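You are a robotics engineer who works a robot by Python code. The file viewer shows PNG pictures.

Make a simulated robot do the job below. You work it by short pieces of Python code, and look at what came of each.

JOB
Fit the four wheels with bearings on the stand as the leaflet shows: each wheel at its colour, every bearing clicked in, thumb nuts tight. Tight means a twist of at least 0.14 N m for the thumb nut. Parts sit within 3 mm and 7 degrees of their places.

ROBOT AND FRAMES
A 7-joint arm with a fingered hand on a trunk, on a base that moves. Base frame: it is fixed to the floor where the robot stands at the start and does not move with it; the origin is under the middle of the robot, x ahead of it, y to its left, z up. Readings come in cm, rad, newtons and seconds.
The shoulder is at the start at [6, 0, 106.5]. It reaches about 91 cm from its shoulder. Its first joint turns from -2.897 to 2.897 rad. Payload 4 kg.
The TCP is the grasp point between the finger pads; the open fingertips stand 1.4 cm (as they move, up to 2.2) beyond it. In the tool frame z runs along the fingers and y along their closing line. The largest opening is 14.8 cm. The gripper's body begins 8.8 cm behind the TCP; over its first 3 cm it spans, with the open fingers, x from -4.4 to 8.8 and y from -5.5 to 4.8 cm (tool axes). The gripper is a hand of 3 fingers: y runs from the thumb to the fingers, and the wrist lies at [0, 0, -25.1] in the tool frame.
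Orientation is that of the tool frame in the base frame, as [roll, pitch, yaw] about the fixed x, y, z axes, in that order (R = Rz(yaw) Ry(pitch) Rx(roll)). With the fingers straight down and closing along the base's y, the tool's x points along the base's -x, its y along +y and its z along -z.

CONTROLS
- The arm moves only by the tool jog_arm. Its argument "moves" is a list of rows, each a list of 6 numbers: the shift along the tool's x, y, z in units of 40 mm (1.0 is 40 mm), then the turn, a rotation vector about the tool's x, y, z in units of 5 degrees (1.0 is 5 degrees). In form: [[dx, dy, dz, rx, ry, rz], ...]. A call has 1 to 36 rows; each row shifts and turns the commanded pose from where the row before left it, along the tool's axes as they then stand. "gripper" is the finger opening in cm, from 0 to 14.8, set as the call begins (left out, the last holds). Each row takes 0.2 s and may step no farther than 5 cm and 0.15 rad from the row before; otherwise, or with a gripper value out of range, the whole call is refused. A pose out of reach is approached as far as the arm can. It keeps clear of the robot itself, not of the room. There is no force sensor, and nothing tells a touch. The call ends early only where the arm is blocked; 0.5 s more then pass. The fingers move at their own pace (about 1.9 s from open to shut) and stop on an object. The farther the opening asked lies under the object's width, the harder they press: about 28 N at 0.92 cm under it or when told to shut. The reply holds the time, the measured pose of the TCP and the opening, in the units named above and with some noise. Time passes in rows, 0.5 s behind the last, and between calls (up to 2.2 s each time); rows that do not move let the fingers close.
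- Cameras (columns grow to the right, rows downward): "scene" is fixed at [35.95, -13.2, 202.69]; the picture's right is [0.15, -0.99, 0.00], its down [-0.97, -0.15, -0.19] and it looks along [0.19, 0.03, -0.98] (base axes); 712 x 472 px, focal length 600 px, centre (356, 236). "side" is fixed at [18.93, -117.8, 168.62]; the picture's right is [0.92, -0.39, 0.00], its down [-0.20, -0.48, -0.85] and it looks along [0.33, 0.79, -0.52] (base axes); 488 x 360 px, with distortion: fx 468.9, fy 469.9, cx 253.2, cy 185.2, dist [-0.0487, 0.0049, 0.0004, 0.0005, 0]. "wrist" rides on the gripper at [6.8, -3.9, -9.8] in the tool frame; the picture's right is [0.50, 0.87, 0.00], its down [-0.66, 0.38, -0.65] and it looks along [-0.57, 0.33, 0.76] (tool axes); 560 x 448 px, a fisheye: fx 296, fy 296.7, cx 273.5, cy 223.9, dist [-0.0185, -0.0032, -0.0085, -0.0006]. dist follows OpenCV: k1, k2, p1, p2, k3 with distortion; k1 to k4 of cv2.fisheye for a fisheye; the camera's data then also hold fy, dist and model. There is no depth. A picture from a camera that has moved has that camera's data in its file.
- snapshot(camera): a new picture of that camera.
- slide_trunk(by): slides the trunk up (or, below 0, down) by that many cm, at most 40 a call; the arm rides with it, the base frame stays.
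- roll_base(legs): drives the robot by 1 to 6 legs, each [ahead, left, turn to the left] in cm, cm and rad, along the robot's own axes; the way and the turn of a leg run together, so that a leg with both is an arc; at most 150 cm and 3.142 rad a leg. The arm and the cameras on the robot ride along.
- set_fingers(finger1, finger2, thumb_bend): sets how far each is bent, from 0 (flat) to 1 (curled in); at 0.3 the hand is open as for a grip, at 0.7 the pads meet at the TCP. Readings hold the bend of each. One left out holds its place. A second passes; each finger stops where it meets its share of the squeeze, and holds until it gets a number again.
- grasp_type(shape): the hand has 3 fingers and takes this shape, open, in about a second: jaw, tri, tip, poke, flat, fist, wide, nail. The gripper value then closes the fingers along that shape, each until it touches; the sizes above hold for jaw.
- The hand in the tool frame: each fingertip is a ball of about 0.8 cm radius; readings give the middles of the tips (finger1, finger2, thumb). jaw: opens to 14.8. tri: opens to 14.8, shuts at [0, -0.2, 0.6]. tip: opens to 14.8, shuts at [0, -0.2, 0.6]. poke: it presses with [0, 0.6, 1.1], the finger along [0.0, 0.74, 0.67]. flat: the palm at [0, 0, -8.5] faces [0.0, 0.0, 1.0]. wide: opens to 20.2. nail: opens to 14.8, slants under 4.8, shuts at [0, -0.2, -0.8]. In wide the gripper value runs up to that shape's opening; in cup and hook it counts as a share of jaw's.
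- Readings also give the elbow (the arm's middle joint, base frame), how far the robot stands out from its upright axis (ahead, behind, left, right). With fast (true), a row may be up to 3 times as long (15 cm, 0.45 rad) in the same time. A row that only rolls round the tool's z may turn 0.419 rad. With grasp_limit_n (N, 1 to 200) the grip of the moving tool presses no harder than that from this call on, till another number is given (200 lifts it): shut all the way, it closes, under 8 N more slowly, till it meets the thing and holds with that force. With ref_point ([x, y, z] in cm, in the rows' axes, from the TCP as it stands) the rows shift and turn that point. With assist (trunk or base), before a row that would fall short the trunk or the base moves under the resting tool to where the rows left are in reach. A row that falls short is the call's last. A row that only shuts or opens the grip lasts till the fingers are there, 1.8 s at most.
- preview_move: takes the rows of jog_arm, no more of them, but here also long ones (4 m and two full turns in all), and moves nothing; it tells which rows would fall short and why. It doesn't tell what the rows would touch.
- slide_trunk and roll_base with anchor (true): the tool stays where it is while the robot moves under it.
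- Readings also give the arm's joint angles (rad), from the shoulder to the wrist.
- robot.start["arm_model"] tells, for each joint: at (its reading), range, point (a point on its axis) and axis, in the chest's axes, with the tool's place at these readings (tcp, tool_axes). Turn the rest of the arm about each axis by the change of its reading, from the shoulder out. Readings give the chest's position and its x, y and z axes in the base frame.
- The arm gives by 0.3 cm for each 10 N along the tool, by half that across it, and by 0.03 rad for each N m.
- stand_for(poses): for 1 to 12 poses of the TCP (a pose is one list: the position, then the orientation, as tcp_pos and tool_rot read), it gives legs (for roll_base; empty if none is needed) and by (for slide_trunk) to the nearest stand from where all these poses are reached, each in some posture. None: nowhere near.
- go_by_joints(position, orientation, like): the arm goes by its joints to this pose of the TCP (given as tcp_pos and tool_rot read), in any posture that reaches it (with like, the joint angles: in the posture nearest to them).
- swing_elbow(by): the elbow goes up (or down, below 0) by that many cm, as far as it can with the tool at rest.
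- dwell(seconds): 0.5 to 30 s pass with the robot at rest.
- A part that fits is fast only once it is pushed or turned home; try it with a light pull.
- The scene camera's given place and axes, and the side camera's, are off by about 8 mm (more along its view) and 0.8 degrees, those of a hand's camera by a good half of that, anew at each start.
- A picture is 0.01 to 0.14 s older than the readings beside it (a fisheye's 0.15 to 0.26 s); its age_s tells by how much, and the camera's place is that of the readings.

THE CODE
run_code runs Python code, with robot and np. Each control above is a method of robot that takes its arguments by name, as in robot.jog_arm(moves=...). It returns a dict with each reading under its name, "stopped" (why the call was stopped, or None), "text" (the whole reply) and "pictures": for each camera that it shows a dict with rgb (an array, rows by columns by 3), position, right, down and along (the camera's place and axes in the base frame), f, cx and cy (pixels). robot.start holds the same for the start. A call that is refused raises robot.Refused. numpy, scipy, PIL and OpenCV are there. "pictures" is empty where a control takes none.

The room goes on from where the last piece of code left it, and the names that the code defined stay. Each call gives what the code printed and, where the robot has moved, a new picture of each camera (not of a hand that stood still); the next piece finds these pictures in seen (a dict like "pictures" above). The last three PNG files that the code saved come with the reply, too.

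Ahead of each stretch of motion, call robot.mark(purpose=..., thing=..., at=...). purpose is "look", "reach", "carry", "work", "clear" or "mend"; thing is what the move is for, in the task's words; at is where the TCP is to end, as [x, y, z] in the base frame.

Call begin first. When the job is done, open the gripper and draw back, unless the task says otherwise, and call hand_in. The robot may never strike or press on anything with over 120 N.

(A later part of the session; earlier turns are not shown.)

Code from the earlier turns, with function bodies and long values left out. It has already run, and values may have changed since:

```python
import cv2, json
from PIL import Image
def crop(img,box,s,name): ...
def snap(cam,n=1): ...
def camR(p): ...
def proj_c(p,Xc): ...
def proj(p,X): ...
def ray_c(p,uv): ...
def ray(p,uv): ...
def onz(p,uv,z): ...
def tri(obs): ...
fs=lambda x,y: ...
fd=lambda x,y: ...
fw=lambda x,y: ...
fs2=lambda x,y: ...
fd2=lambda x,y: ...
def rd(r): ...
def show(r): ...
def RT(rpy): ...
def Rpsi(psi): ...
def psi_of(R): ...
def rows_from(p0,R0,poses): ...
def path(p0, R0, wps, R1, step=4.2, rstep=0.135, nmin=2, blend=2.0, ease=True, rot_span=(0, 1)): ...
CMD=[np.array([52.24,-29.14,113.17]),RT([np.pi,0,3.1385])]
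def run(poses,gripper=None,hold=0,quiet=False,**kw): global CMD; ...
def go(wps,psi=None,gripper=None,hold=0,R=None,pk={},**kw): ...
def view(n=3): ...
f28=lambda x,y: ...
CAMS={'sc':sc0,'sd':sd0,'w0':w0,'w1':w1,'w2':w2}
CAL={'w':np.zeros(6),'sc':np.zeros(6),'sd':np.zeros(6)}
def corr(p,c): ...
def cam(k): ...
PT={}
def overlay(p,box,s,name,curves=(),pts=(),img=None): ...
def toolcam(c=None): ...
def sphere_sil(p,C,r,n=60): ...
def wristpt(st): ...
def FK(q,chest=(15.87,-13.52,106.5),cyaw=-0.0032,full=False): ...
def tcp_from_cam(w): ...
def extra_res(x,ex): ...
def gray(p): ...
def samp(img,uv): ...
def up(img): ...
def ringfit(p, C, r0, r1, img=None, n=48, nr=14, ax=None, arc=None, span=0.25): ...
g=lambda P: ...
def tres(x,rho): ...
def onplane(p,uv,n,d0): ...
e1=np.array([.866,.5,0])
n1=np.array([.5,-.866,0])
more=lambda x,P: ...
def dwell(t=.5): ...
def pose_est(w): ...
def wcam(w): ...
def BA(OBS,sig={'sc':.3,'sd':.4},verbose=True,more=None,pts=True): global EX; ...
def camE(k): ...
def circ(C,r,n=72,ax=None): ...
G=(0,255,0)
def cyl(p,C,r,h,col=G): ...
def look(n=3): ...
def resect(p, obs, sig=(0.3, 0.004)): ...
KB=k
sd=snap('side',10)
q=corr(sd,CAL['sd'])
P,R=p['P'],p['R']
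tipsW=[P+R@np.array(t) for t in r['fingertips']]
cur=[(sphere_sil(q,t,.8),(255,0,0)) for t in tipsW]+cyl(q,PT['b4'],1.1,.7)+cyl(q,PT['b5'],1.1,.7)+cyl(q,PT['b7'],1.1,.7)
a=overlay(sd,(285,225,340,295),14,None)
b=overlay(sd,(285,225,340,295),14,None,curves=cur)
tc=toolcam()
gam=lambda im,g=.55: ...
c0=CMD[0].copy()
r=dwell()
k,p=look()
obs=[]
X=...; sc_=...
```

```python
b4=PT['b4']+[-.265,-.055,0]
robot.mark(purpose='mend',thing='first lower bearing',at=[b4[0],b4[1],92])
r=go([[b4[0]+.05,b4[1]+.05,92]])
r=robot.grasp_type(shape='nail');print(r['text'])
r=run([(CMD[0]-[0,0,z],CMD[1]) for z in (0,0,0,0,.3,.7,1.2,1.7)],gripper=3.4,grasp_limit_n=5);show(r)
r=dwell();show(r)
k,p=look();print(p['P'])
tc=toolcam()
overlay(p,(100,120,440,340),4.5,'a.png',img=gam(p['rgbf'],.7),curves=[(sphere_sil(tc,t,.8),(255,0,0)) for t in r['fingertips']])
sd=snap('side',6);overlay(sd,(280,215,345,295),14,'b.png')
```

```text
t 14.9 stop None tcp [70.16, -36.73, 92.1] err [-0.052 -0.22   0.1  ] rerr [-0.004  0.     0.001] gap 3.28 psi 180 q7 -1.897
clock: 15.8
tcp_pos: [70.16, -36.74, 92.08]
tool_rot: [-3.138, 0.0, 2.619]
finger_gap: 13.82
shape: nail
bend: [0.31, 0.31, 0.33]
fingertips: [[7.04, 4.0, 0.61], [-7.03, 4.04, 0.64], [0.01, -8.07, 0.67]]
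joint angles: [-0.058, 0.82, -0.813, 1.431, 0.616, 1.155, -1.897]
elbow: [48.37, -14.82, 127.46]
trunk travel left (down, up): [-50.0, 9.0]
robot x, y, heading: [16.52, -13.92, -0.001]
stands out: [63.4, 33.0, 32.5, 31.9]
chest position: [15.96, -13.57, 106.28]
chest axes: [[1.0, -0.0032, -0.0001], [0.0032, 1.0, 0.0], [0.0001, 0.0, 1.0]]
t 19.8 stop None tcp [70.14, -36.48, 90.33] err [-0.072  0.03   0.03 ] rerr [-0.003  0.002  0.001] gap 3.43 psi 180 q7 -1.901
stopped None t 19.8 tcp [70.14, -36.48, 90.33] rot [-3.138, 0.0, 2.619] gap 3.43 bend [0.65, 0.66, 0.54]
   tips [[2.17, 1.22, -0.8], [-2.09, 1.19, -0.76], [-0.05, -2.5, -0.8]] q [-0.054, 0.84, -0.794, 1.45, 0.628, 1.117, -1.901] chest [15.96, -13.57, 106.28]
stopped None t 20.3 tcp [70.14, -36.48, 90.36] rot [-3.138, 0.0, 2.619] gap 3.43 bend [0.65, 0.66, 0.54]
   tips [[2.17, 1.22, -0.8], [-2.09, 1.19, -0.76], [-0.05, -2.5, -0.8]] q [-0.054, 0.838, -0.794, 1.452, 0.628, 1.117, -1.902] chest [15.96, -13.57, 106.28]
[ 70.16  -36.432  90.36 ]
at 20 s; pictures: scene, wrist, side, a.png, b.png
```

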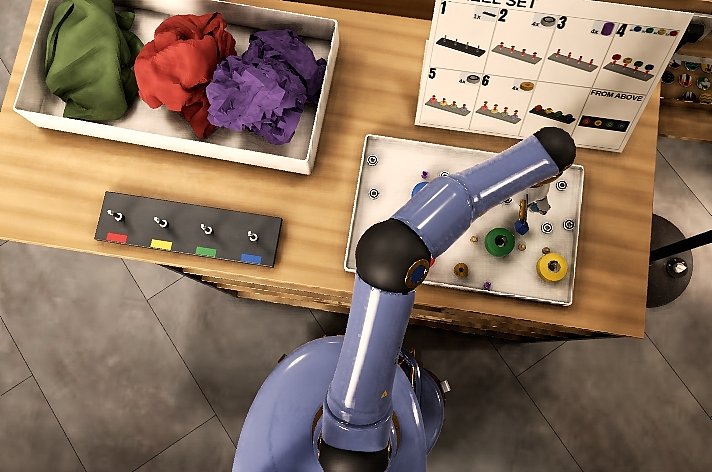

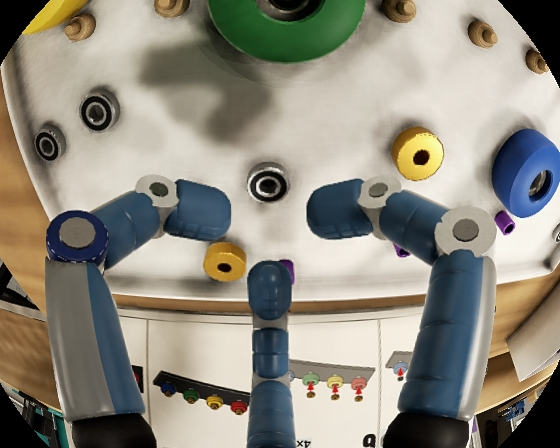

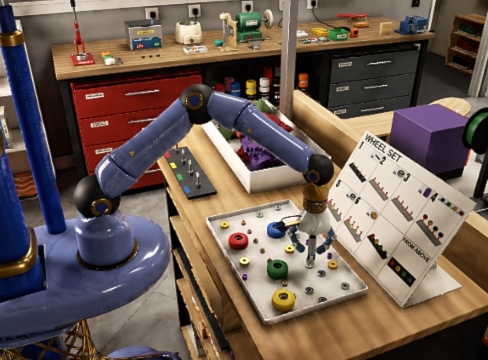

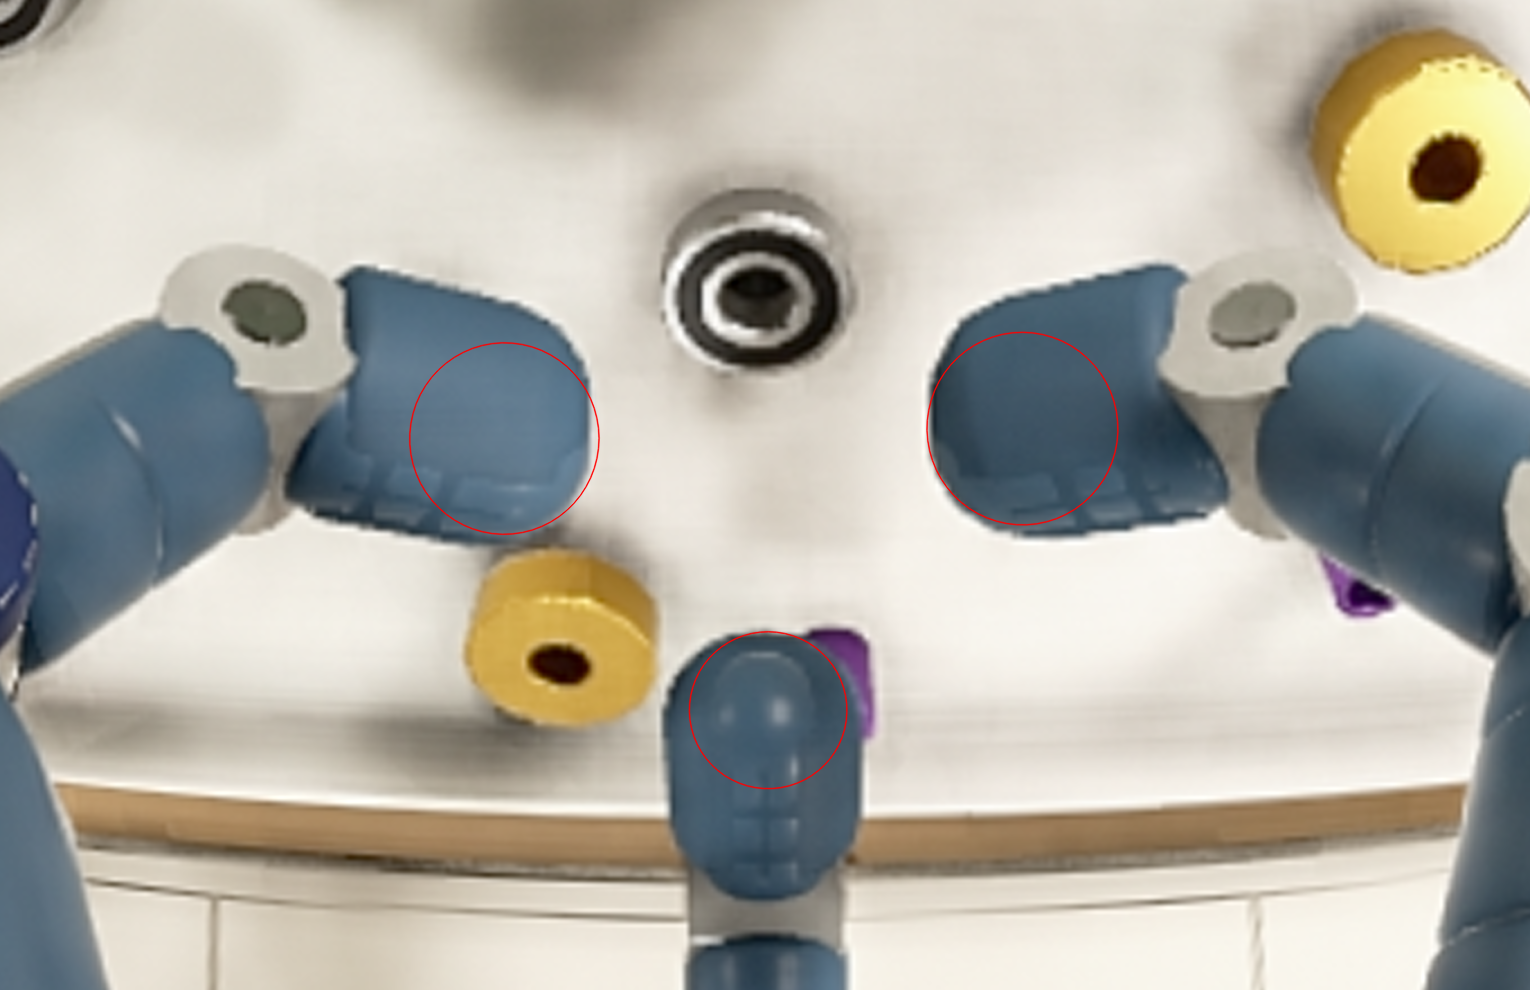

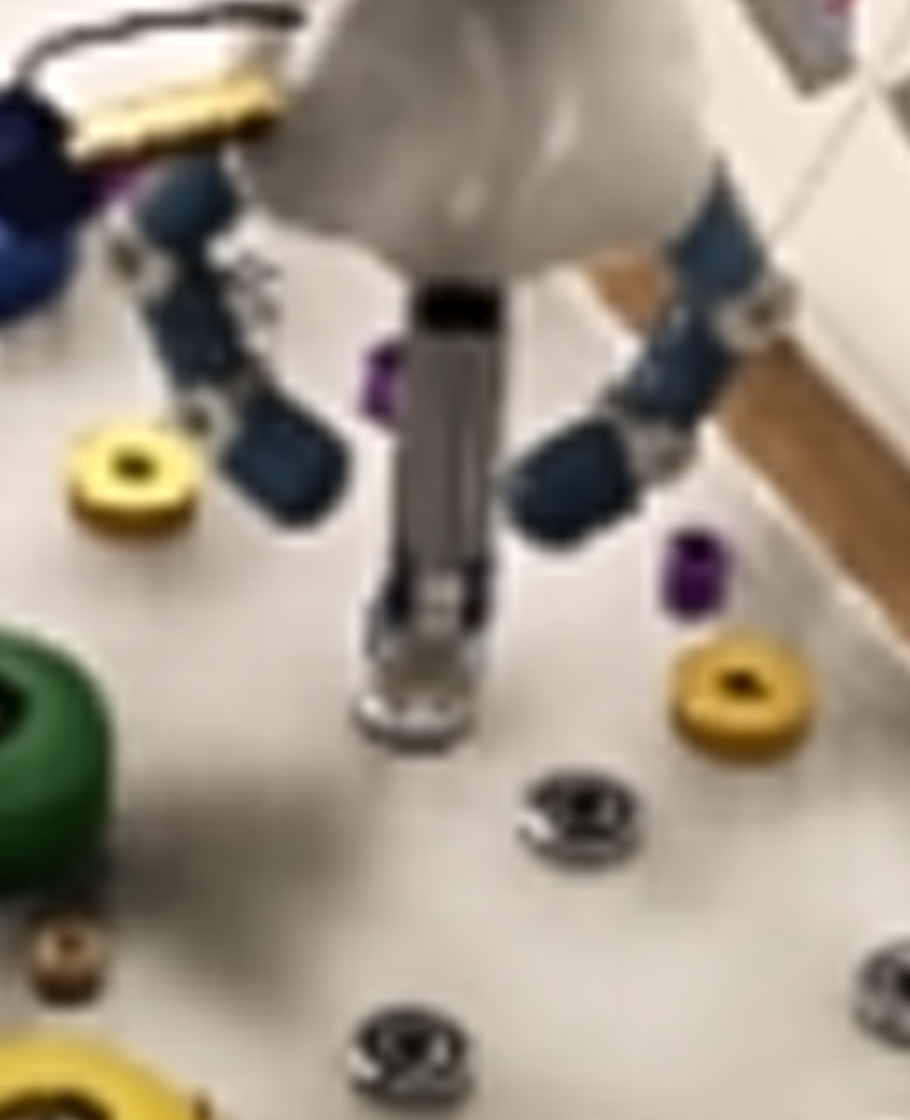

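```python
tc=toolcam()
g45=lambda x,y:(100+x/4.5-.5,120+y/4.5-.5)
for nm,uv,off in[('dip',g45(1252,316),.85),('pip',(466,231),1.0)]:
    X=onplane(tc,uv,n1,off)[0];print('f1',nm,X@e1,X[2])
for nm,uv,off in[('dip',g45(263,312),.85),('pip',(77,234),1.0)]:
    X=onplane(tc,uv,np.array([1.,0,0]),off)[0];print('th',nm,-X[1],X[2])
# spacers: top centres
SP={'s1':[('w4',f28(1434,636)),('w1',f28(726,640))],'s2':[('w2',f28(596,448)),('w1',f28(575,604))],'s3':[('w2',f28(314,470)),('w3',f28(176,574)),('w1',f28(437,585))],'s4':[('w1',f28(640,183))]}
for n,v in SP.items():
    for c,u in v: print(n,c,onz(camE(c),u,88.15)[0],onz(camE(c),u,88.45)[0])
p4=camE('w4');ims=[]
for c,n in(('w4','s1'),('w3','s3'),('w2','s2')):
    u=dict(SP[n])[c];q=camE(c);X=onz(q,u,88.25)[0];u=np.array(u).astype(int)
    ims.append(overlay(q,(u[0]-20,u[1]-28,u[0]+20,u[1]+16),12,None,curves=cyl(q,X,.6,1.52)+[(proj(q,circ(X,.42)),G)]))
Image.fromarray(np.hstack(ims)).save('a.png')
# top-down map of the tray from the second hand picture
def topdown(p,x0,x1,y0,y1,z,s):
    xs=x1-(np.arange(int((x1-x0)*s))+.5)/s;ys=y1-(np.arange(int((y1-y0)*s))+.5)/s
    X,Y=np.meshgrid(xs,ys,indexing='ij');uv=proj(p,np.c_[X.ravel(),Y.ravel(),np.full(X.size,z)]).astype(np.float32)
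    return cv2.remap(p['rgb'],uv[:,0].reshape(X.shape),uv[:,1].reshape(X.shape),cv2.INTER_CUBIC)
Image.fromarray(topdown(camE('w1'),48,82,-54,-4,87.9,30)).save('b.png')
```

```text
f1 dip 4.572511485967675 -1.6826199145730705
f1 pip 6.222238869206264 -4.78736243017465
th dip 4.704388206701662 -1.6144691088095229
th pip 6.131662333794093 -4.736195346428388
s1 w4 [ 72.504 -19.914  88.15 ] [ 72.239 -20.344  88.45 ]
s1 w1 [ 72.425 -19.866  88.15 ] [ 72.187 -19.982  88.45 ]
s2 w2 [ 74.233 -28.22   88.15 ] [ 74.064 -28.206  88.45 ]
s2 w1 [ 74.15  -28.229  88.15 ] [ 73.898 -28.271  88.45 ]
s3 w2 [ 76.767 -35.586  88.15 ] [ 76.554 -35.445  88.45 ]
s3 w3 [ 76.767 -35.541  88.15 ] [ 76.468 -35.307  88.45 ]
s3 w1 [ 76.723 -35.701  88.15 ] [ 76.447 -35.679  88.45 ]
s4 w1 [ 52.523 -34.51   88.15 ] [ 52.459 -34.498  88.45 ]
at 20 s; pictures: a.png, b.png
```

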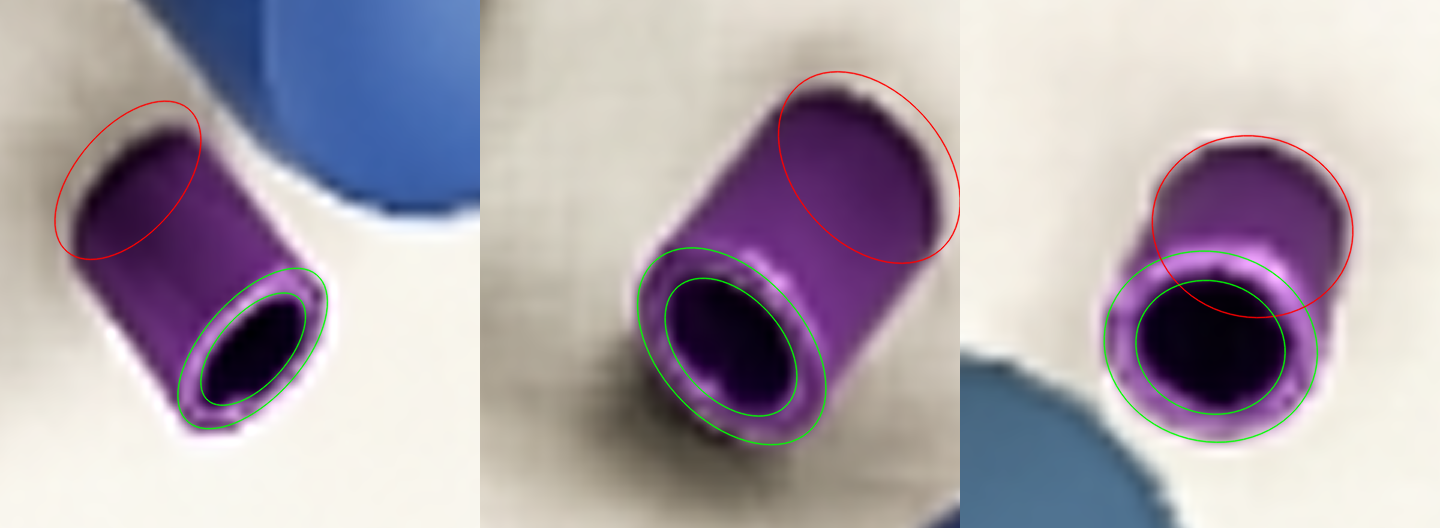

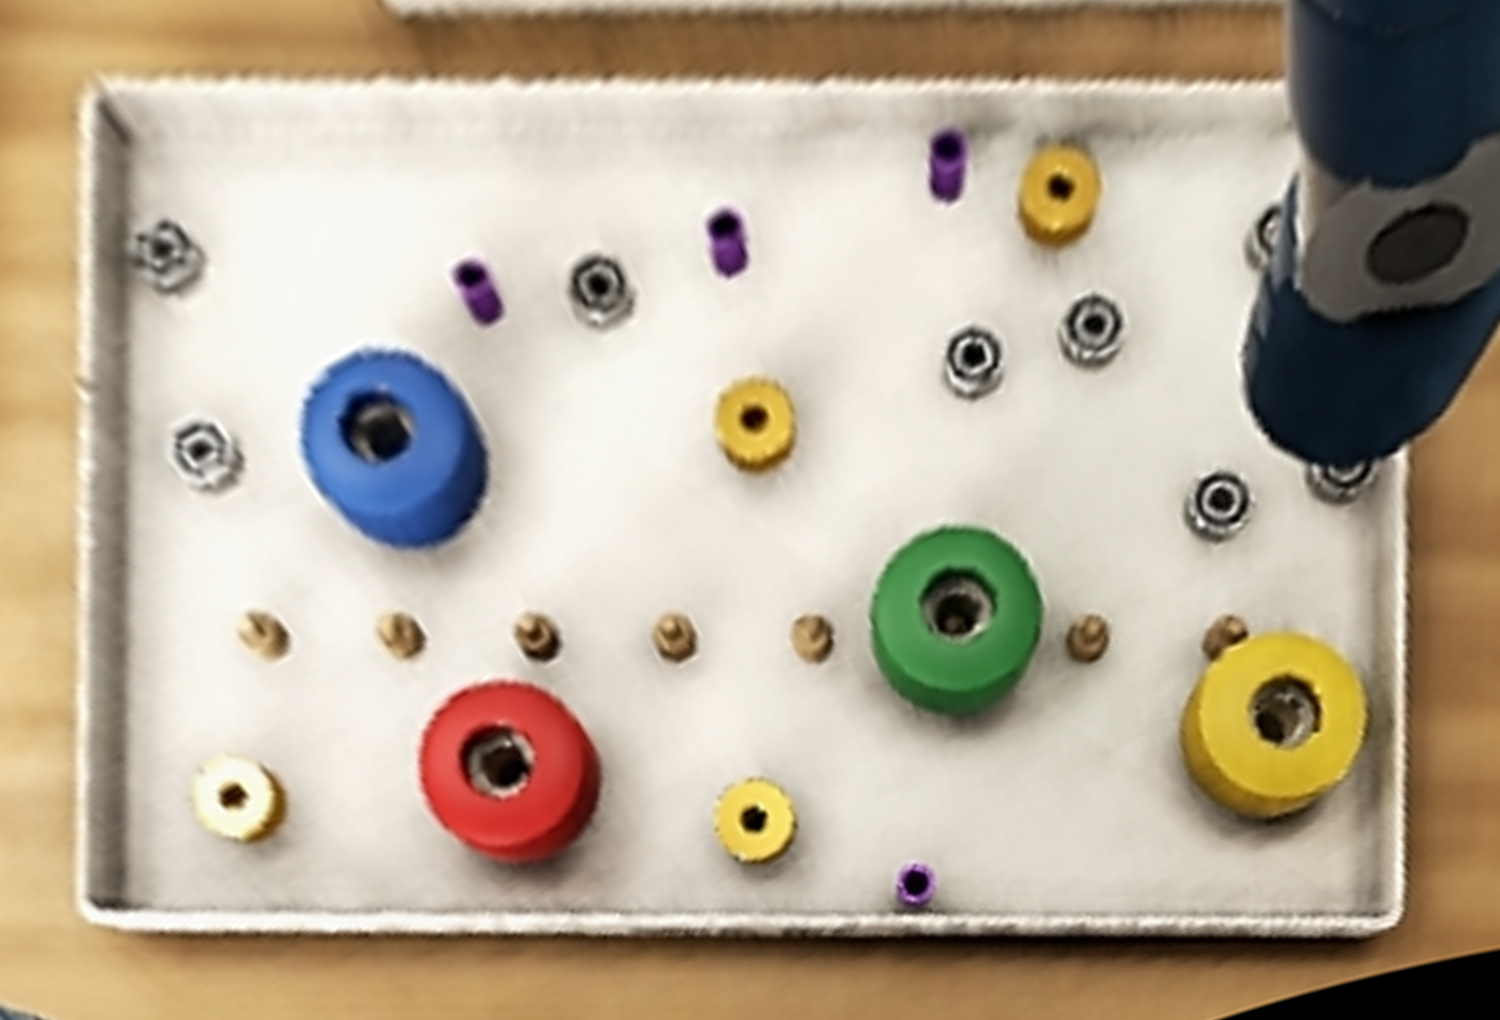

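```python
PT.update(s1=np.array([72.47,-19.9,88.15]),s2=np.array([74.2,-28.22,88.15]),s3=np.array([76.75,-35.6,88.15]),s4=np.array([52.52,-34.51,88.15]))
X,uv,sc_,prof=ringfit(p,b4,.45,1.05);print(X,sc_,X-p['P'])
robot.mark(purpose='reach',thing='first lower bearing',at=[X[0],X[1],86.7])
c0=CMD[0]+np.r_[(X-p['P'])[:2],0]
r=run([(np.r_[c0[:2],z],CMD[1]) for z in(89.2,87.7,86.95,86.55)])
r=dwell();show(r)
k,p=look();print(p['P'])
obs=[]
for n in('b7','b8','b3'):
    X,uv,sc_,prof=ringfit(p,PT[n],.45,1.05,span=.3);print(n,X-PT[n],sc_);obs.append((PT[n],uv))
X,uv,sc_,prof=ringfit(p,b4,.45,1.05);print(X,sc_,X-p['P'])
overlay(p,(100,120,440,340),4.5,'a.png',img=gam(p['rgbf'],.7))
```

```text
[ 70.078 -36.539  87.433] 0.8126479387283325 [-0.083 -0.107 -2.927]
t 21.5 stop None tcp [70.02, -36.59, 86.47] err [-0.109  0.027 -0.08 ] rerr [-0.003  0.002  0.001] gap 3.43 psi 180 q7 -1.937
stopped None t 22.0 tcp [70.0, -36.58, 86.45] rot [-3.138, 0.0, 2.619] gap 3.43 bend [0.65, 0.66, 0.54]
   tips [[2.17, 1.22, -0.8], [-2.21, 1.23, -0.88], [-0.05, -2.5, -0.8]] q [-0.04, 0.897, -0.77, 1.478, 0.677, 1.044, -1.937] chest [15.95, -13.57, 106.26]
[ 70.077 -36.598  86.449]
b7 [-0.056  0.136  0.   ] 0.8228322267532349
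b8 [-0.069  0.164  0.   ] 0.6779057383537292
b3 [-0.301  0.244  0.   ] 0.23195426166057587
[ 70.07  -36.489  87.433] 0.7565867304801941 [-0.008  0.109  0.984]
at 22 s; pictures: scene, wrist, side, a.png
```

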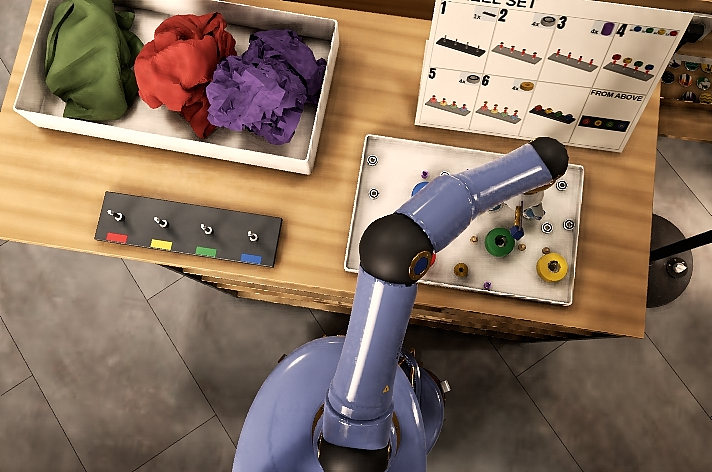

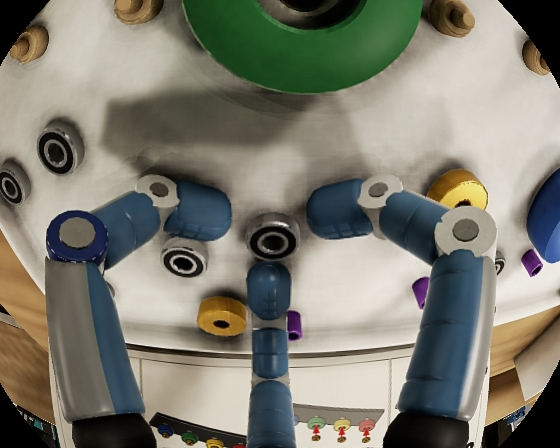

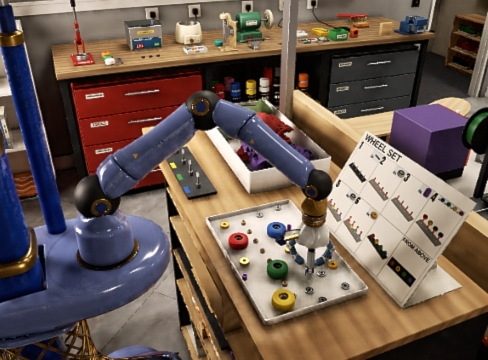

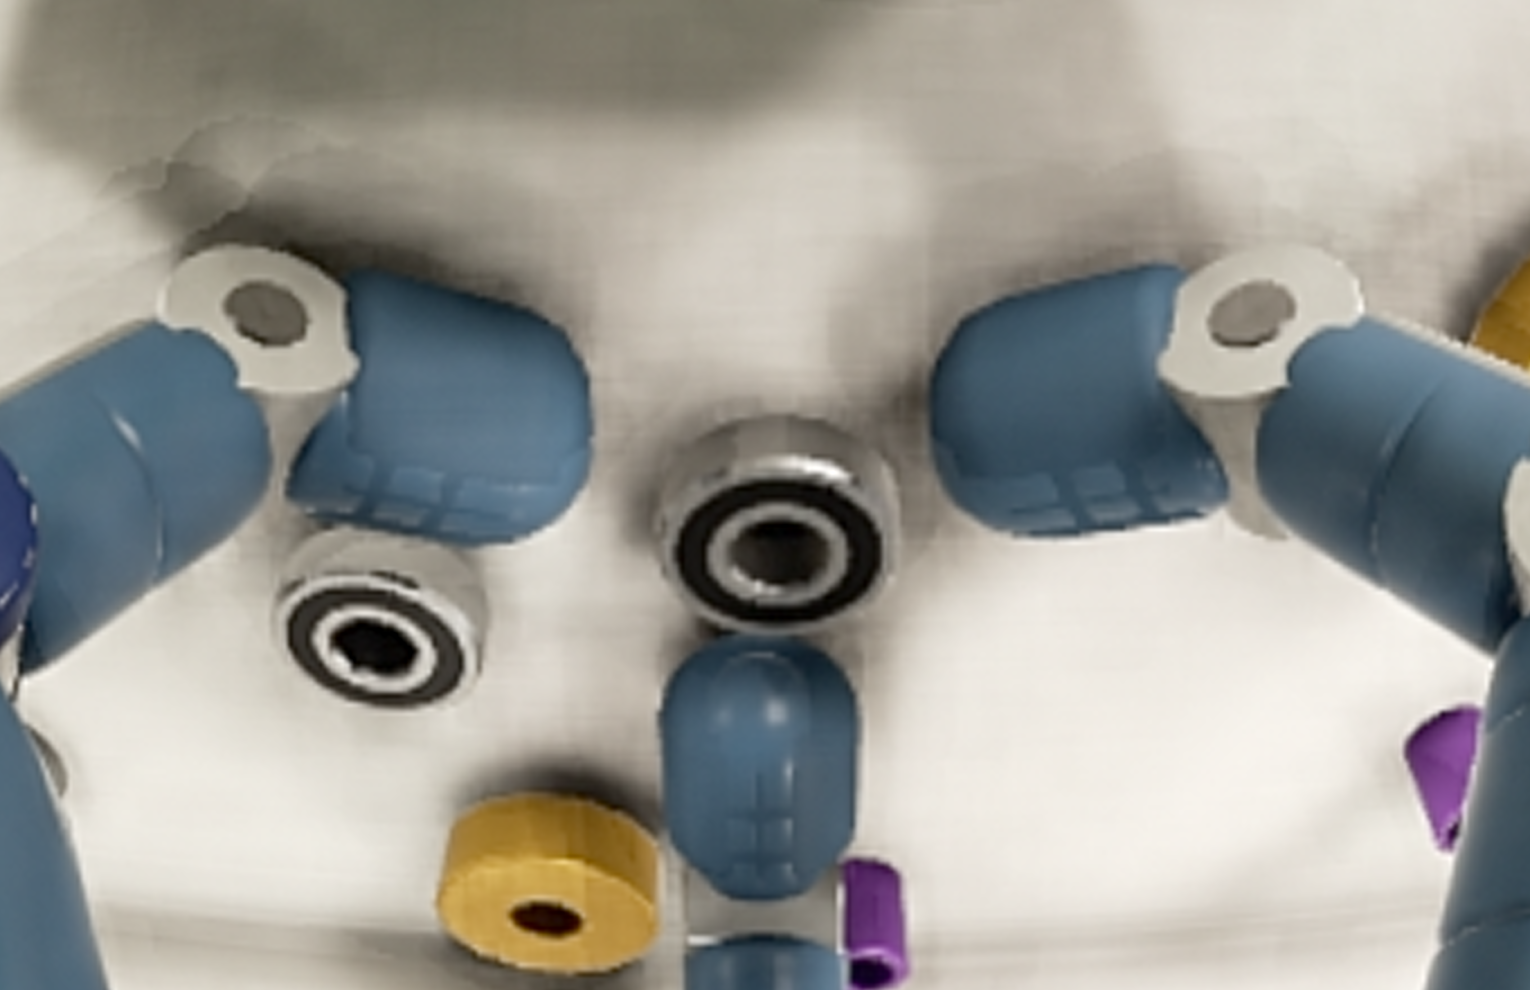

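```python
r=run([(CMD[0]+[0,.05,-.15],CMD[1])]+[(CMD[0]+[0,.05,-.15],CMD[1])],gripper=0,grasp_limit_n=5);show(r)
r=dwell();show(r)
k,p=look();print(p['P'])
obs=[]
for n in('b7','b8','b5'):
    X,uv,sc_,prof=ringfit(p,PT[n],.45,1.05,span=.3);print(n,X-PT[n],sc_);obs.append((PT[n],uv))
print(resect(p,obs))
overlay(p,(190,160,350,300),9,'a.png',img=gam(p['rgbf'],.7))
```

```text
t 22.9 stop None tcp [70.02, -36.57, 86.42] err [-0.109 -0.003  0.02 ] rerr [-0.004  0.     0.001] gap 2.05 psi 180 q7 -1.937
stopped None t 22.9 tcp [70.02, -36.57, 86.42] rot [-3.138, 0.002, 2.619] gap 2.05 bend [0.7, 0.7, 0.59]
   tips [[1.43, 0.92, -0.77], [-1.51, 0.9, -0.8], [-0.02, -1.68, -0.82]] q [-0.04, 0.899, -0.77, 1.478, 0.677, 1.042, -1.937] chest [15.94, -13.56, 106.27]
stopped None t 23.4 tcp [70.18, -36.66, 86.26] rot [-3.138, 0.0, 2.619] gap 2.0 bend [0.71, 0.71, 0.58]
   tips [[1.33, 0.75, -0.84], [-1.38, 0.72, -0.87], [-0.03, -1.71, -0.83]] q [-0.04, 0.899, -0.768, 1.478, 0.677, 1.042, -1.937] chest [15.95, -13.56, 106.26]
[ 70.167 -36.559  86.321]
b7 [0.014 0.254 0.   ] 0.8300420045852661
b8 [-0.017  0.325  0.   ] 0.6696649193763733
b5 [-0.102  0.209  0.   ] 0.8551696538925171
(array([-0.056, -0.138,  0.136,  0.   , -0.002, -0.   ]), array([ 0.037, -0.148,  0.037,  0.119, -0.068,  0.067]))
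at 23 s; pictures: scene, wrist, side, a.png
```

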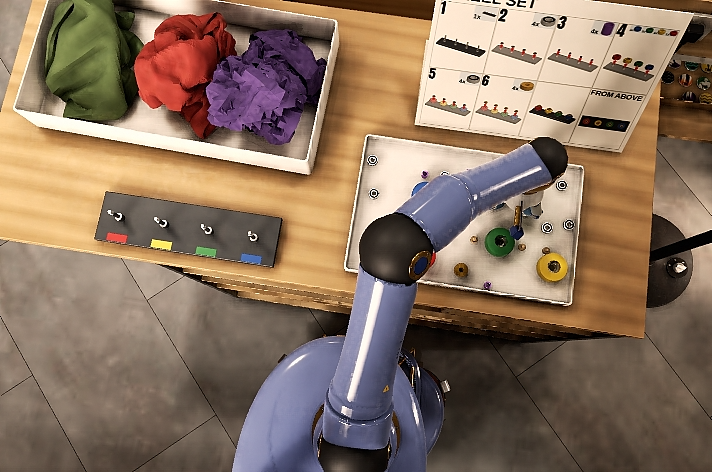

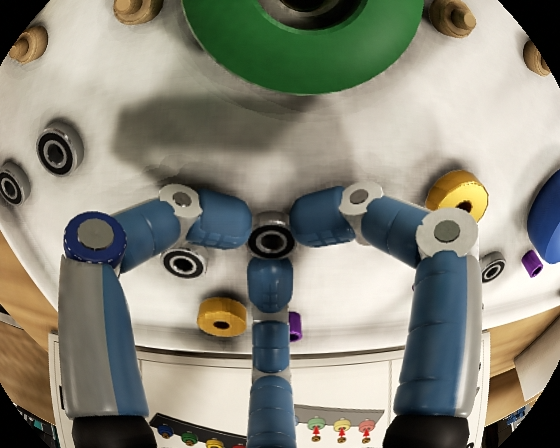

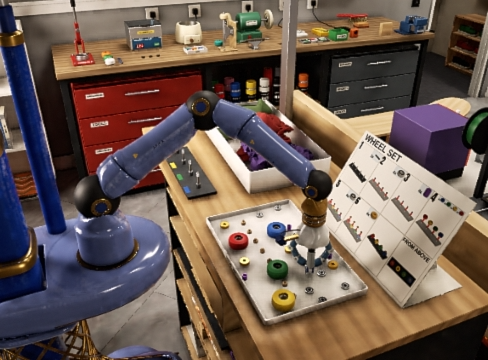

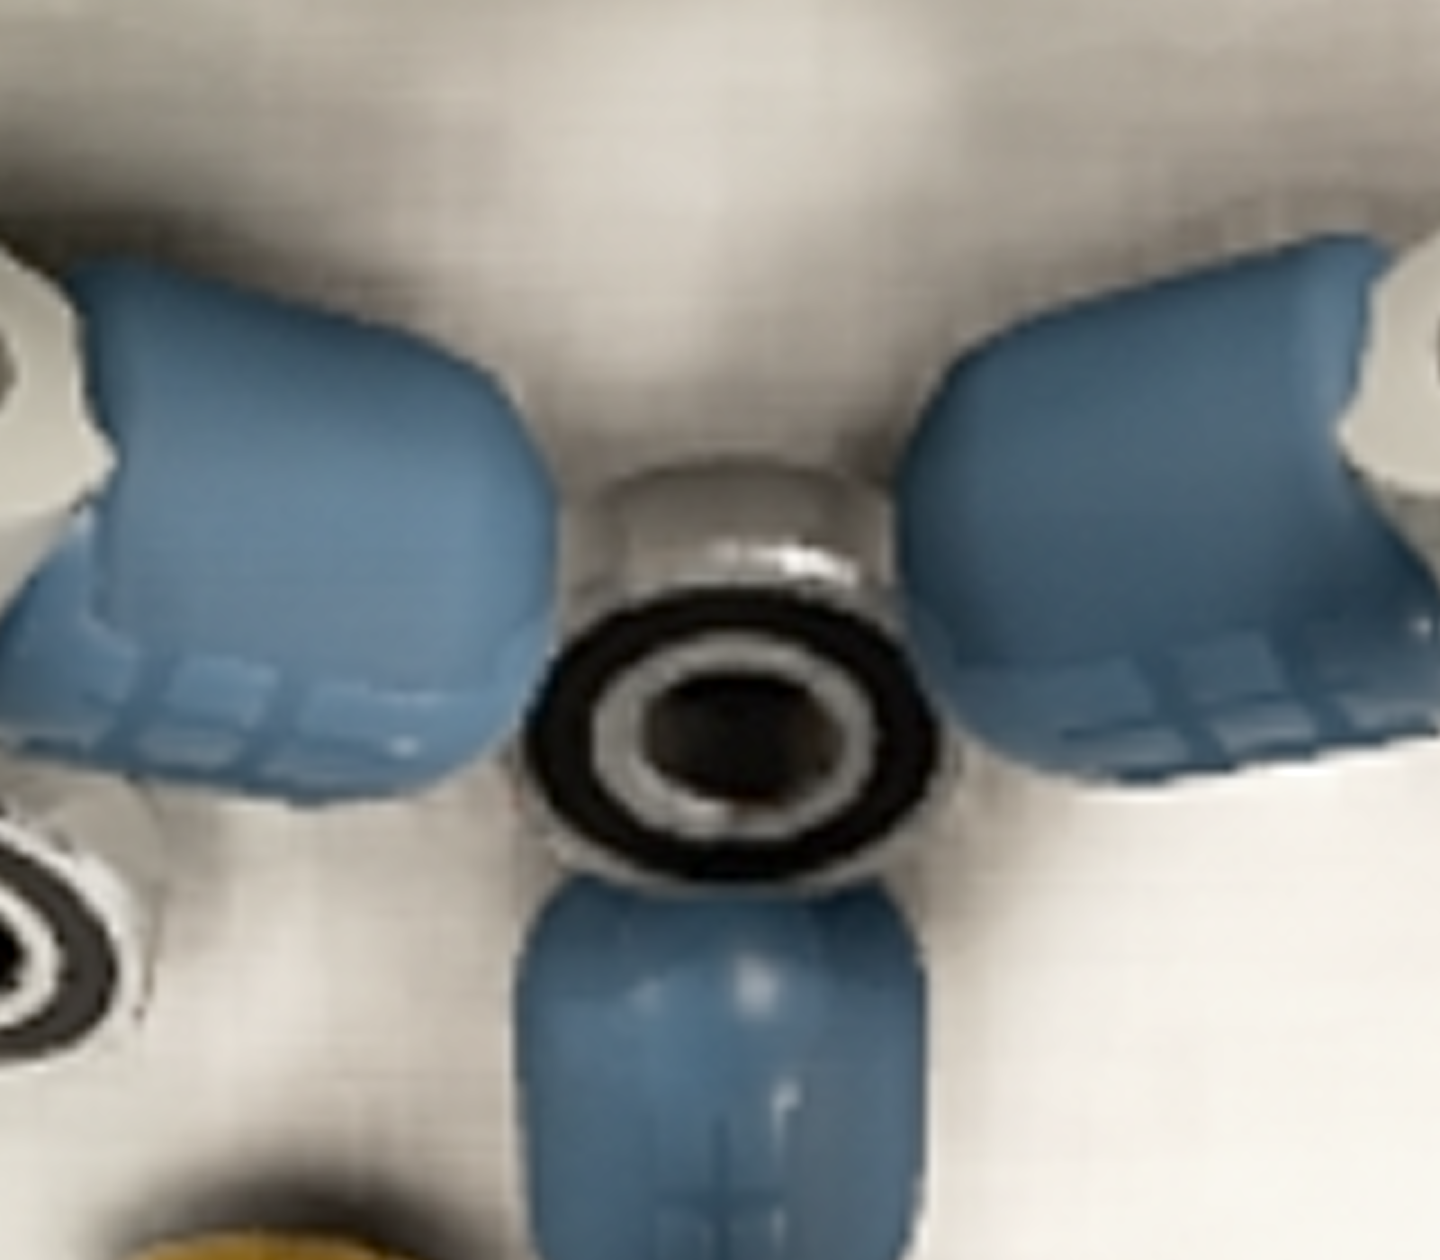

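```python
X,uv,sc_,prof=ringfit(p,b4,.45,.92);print(X,sc_,uv);UV_HELD=uv
fw2=lambda x,y:(305+x/10-.5,215+y/10-.5)
ST={'kb':(fs2(1177,400),fd2(677,682),fw2(484,470)),'kg':(fs2(860,352),fd2(570,510),fw2(820,615)),'ky':(fs2(545,304),fd2(474,350),fw2(1093,727)),'kr':(fs2(231,257),None,None),
'tb':(fs2(1152,370),fd2(663,525),fw2(529,660)),'tg':(fs2(823,320),fd2(556,358),fw2(878,785)),'ty':(fs2(497,272),fd2(458,210),fw2(1143,875)),'tr':(fs2(168,222),None,None)}
for n,v in ST.items():
    o=[(q,np.array(u)) for q,u in zip((cam('sc'),cam('sd'),camE('w0')),v) if u is not None]
    if len(o)>1: X,e=tri(o);print(n,X,e);PT[n]=X
    else: PT[n]=onz(o[0][0],o[0][1],PT[n[0]+'y'][2])[0];print(n,PT[n])
robot.mark(purpose='carry',thing='first lower bearing',at=[55,10.5,96])
c0=CMD[0].copy()
r=run([(c0+[0,0,z],CMD[1]) for z in(.6,1.4,2.2,3.0)]);show(r)
w=snap('wrist',2);overlay(w,(190,160,350,300),6,'a.png',img=gam(w['rgbf'],.7))
```

```text
[ 69.986 -36.509  87.433] 0.7672833204269409 [271.082 242.086]
kb [54.628 11.259 89.139] [array([0., 0.]), array([ 0.2, -0.2]), array([ 0.1, -0.5])]
kg [54.634 20.142 89.171] [array([ 0.2, -0.1]), array([ 0.2, -0.3]), array([ 0.3, -0.6])]
ky [54.642 29.049 89.181] [array([ 0.1, -0.1]), array([ 0.1, -0.1]), array([ 0.2, -0.3])]
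kr [54.595 37.988 89.181]
tb [54.559 11.144 93.462] [array([0. , 0.3]), array([ 0.4, -0.2]), array([ 0.3, -0.5])]
tg [54.568 20.091 93.377] [array([-0. ,  0.4]), array([ 0.3, -0.1]), array([ 0.2, -0.2])]
ty [54.611 29.03  93.116] [array([0.2, 0.2]), array([0.4, 0.1]), array([0.8, 0. ])]
tr [54.637 38.127 93.116]
t 24.6 stop None tcp [70.29, -36.54, 89.48] err [0.161 0.027 0.08 ] rerr [-0.004  0.     0.001] gap 1.96 psi 180 q7 -1.911
stopped None t 24.6 tcp [70.29, -36.54, 89.48] rot [-3.138, 0.002, 2.619] gap 1.96 bend [0.71, 0.71, 0.58]
   tips [[1.33, 0.75, -0.84], [-1.38, 0.72, -0.87], [-0.03, -1.71, -0.83]] q [-0.049, 0.853, -0.787, 1.457, 0.637, 1.096, -1.911] chest [15.95, -13.56, 106.26]
at 25 s; pictures: scene, wrist, side, a.png
```

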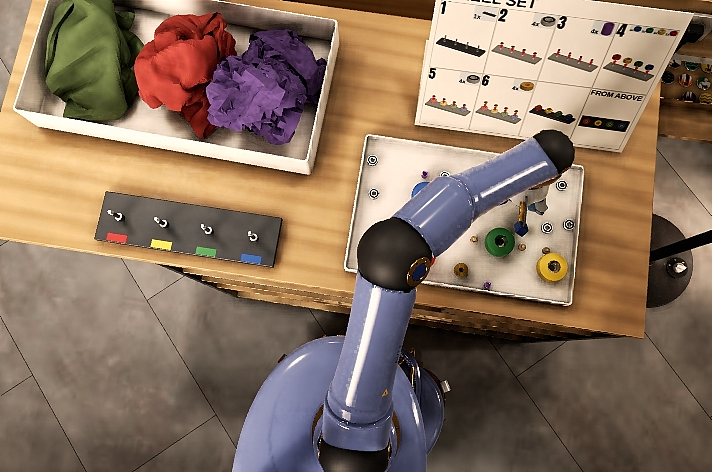

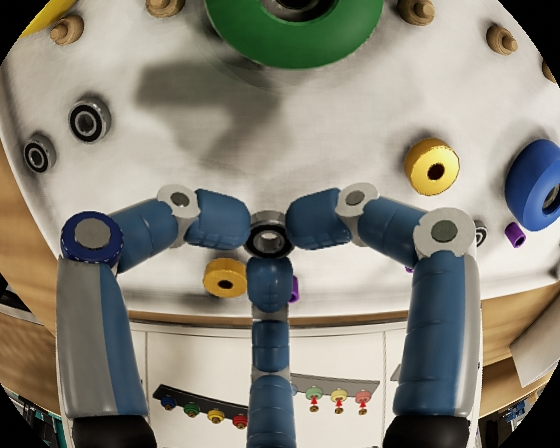

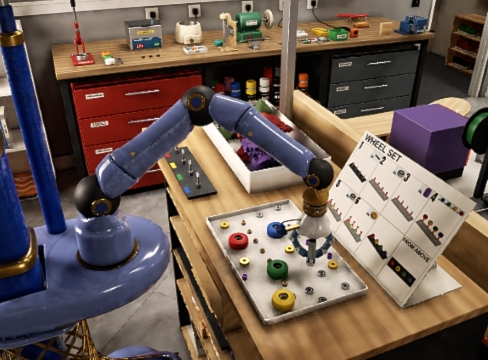

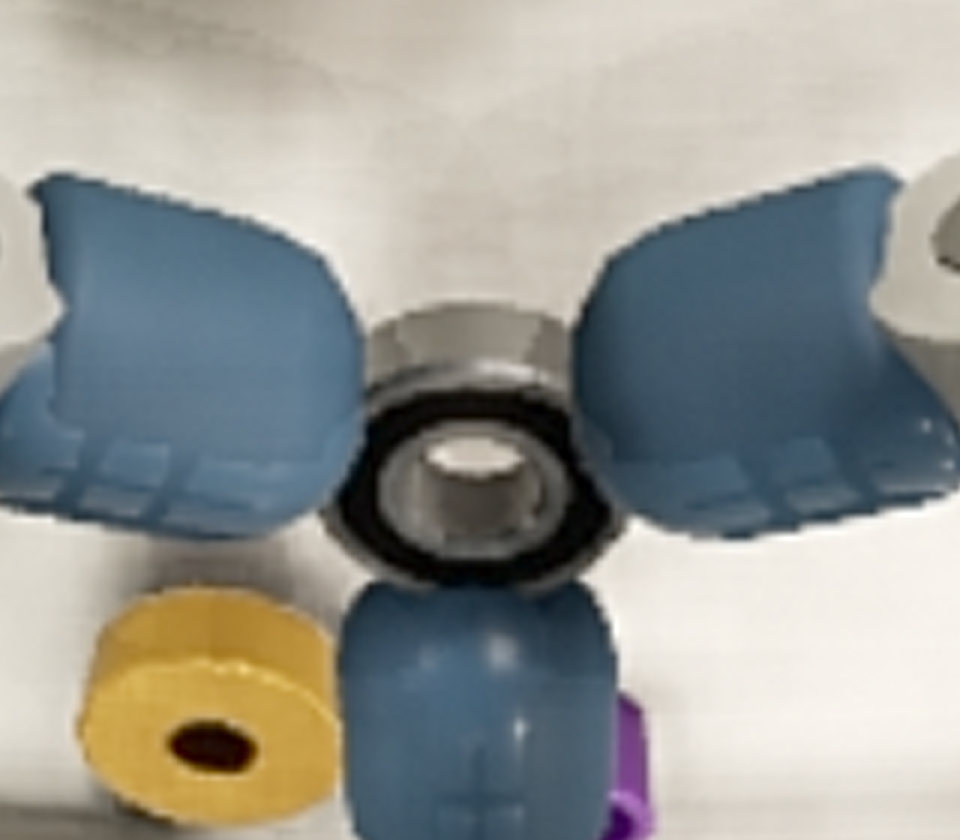

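```python
robot.mark(purpose='carry',thing='first lower bearing',at=[54.6,11.2,96])
r=go([[69,-33,96],[55.5,8,97.2],[54.65,11.2,96.0]],180,pk=dict(blend=5))
r=dwell();show(r)
k,p=look();print(k,p['P'])
overlay(p,(0,0,560,448),2.8,'a.png',pts=[(proj(p,PT[n])[0],(0,255,0)) for n in ST])
overlay(p,(200,90,340,280),7,'b.png',img=gam(p['rgbf'],.7))
```

```text
t 28.1 stop None tcp [54.95, 11.31, 95.82] err [ 0.3   0.11 -0.18] rerr [-0.002  0.002 -0.003] gap 1.96 psi 180 q7 -0.775
stopped None t 28.6 tcp [54.94, 11.29, 95.82] rot [-3.139, -0.001, 2.615] gap 1.87 bend [0.71, 0.71, 0.58]
   tips [[1.33, 0.75, -0.84], [-1.38, 0.72, -0.87], [-0.03, -1.71, -0.83]] q [-1.403, 0.445, -0.932, 1.927, 0.428, 0.984, -0.777] chest [15.93, -13.65, 106.43]
w13 [54.923 11.279 95.742]
at 29 s; pictures: scene, wrist, side, a.png, b.png
```

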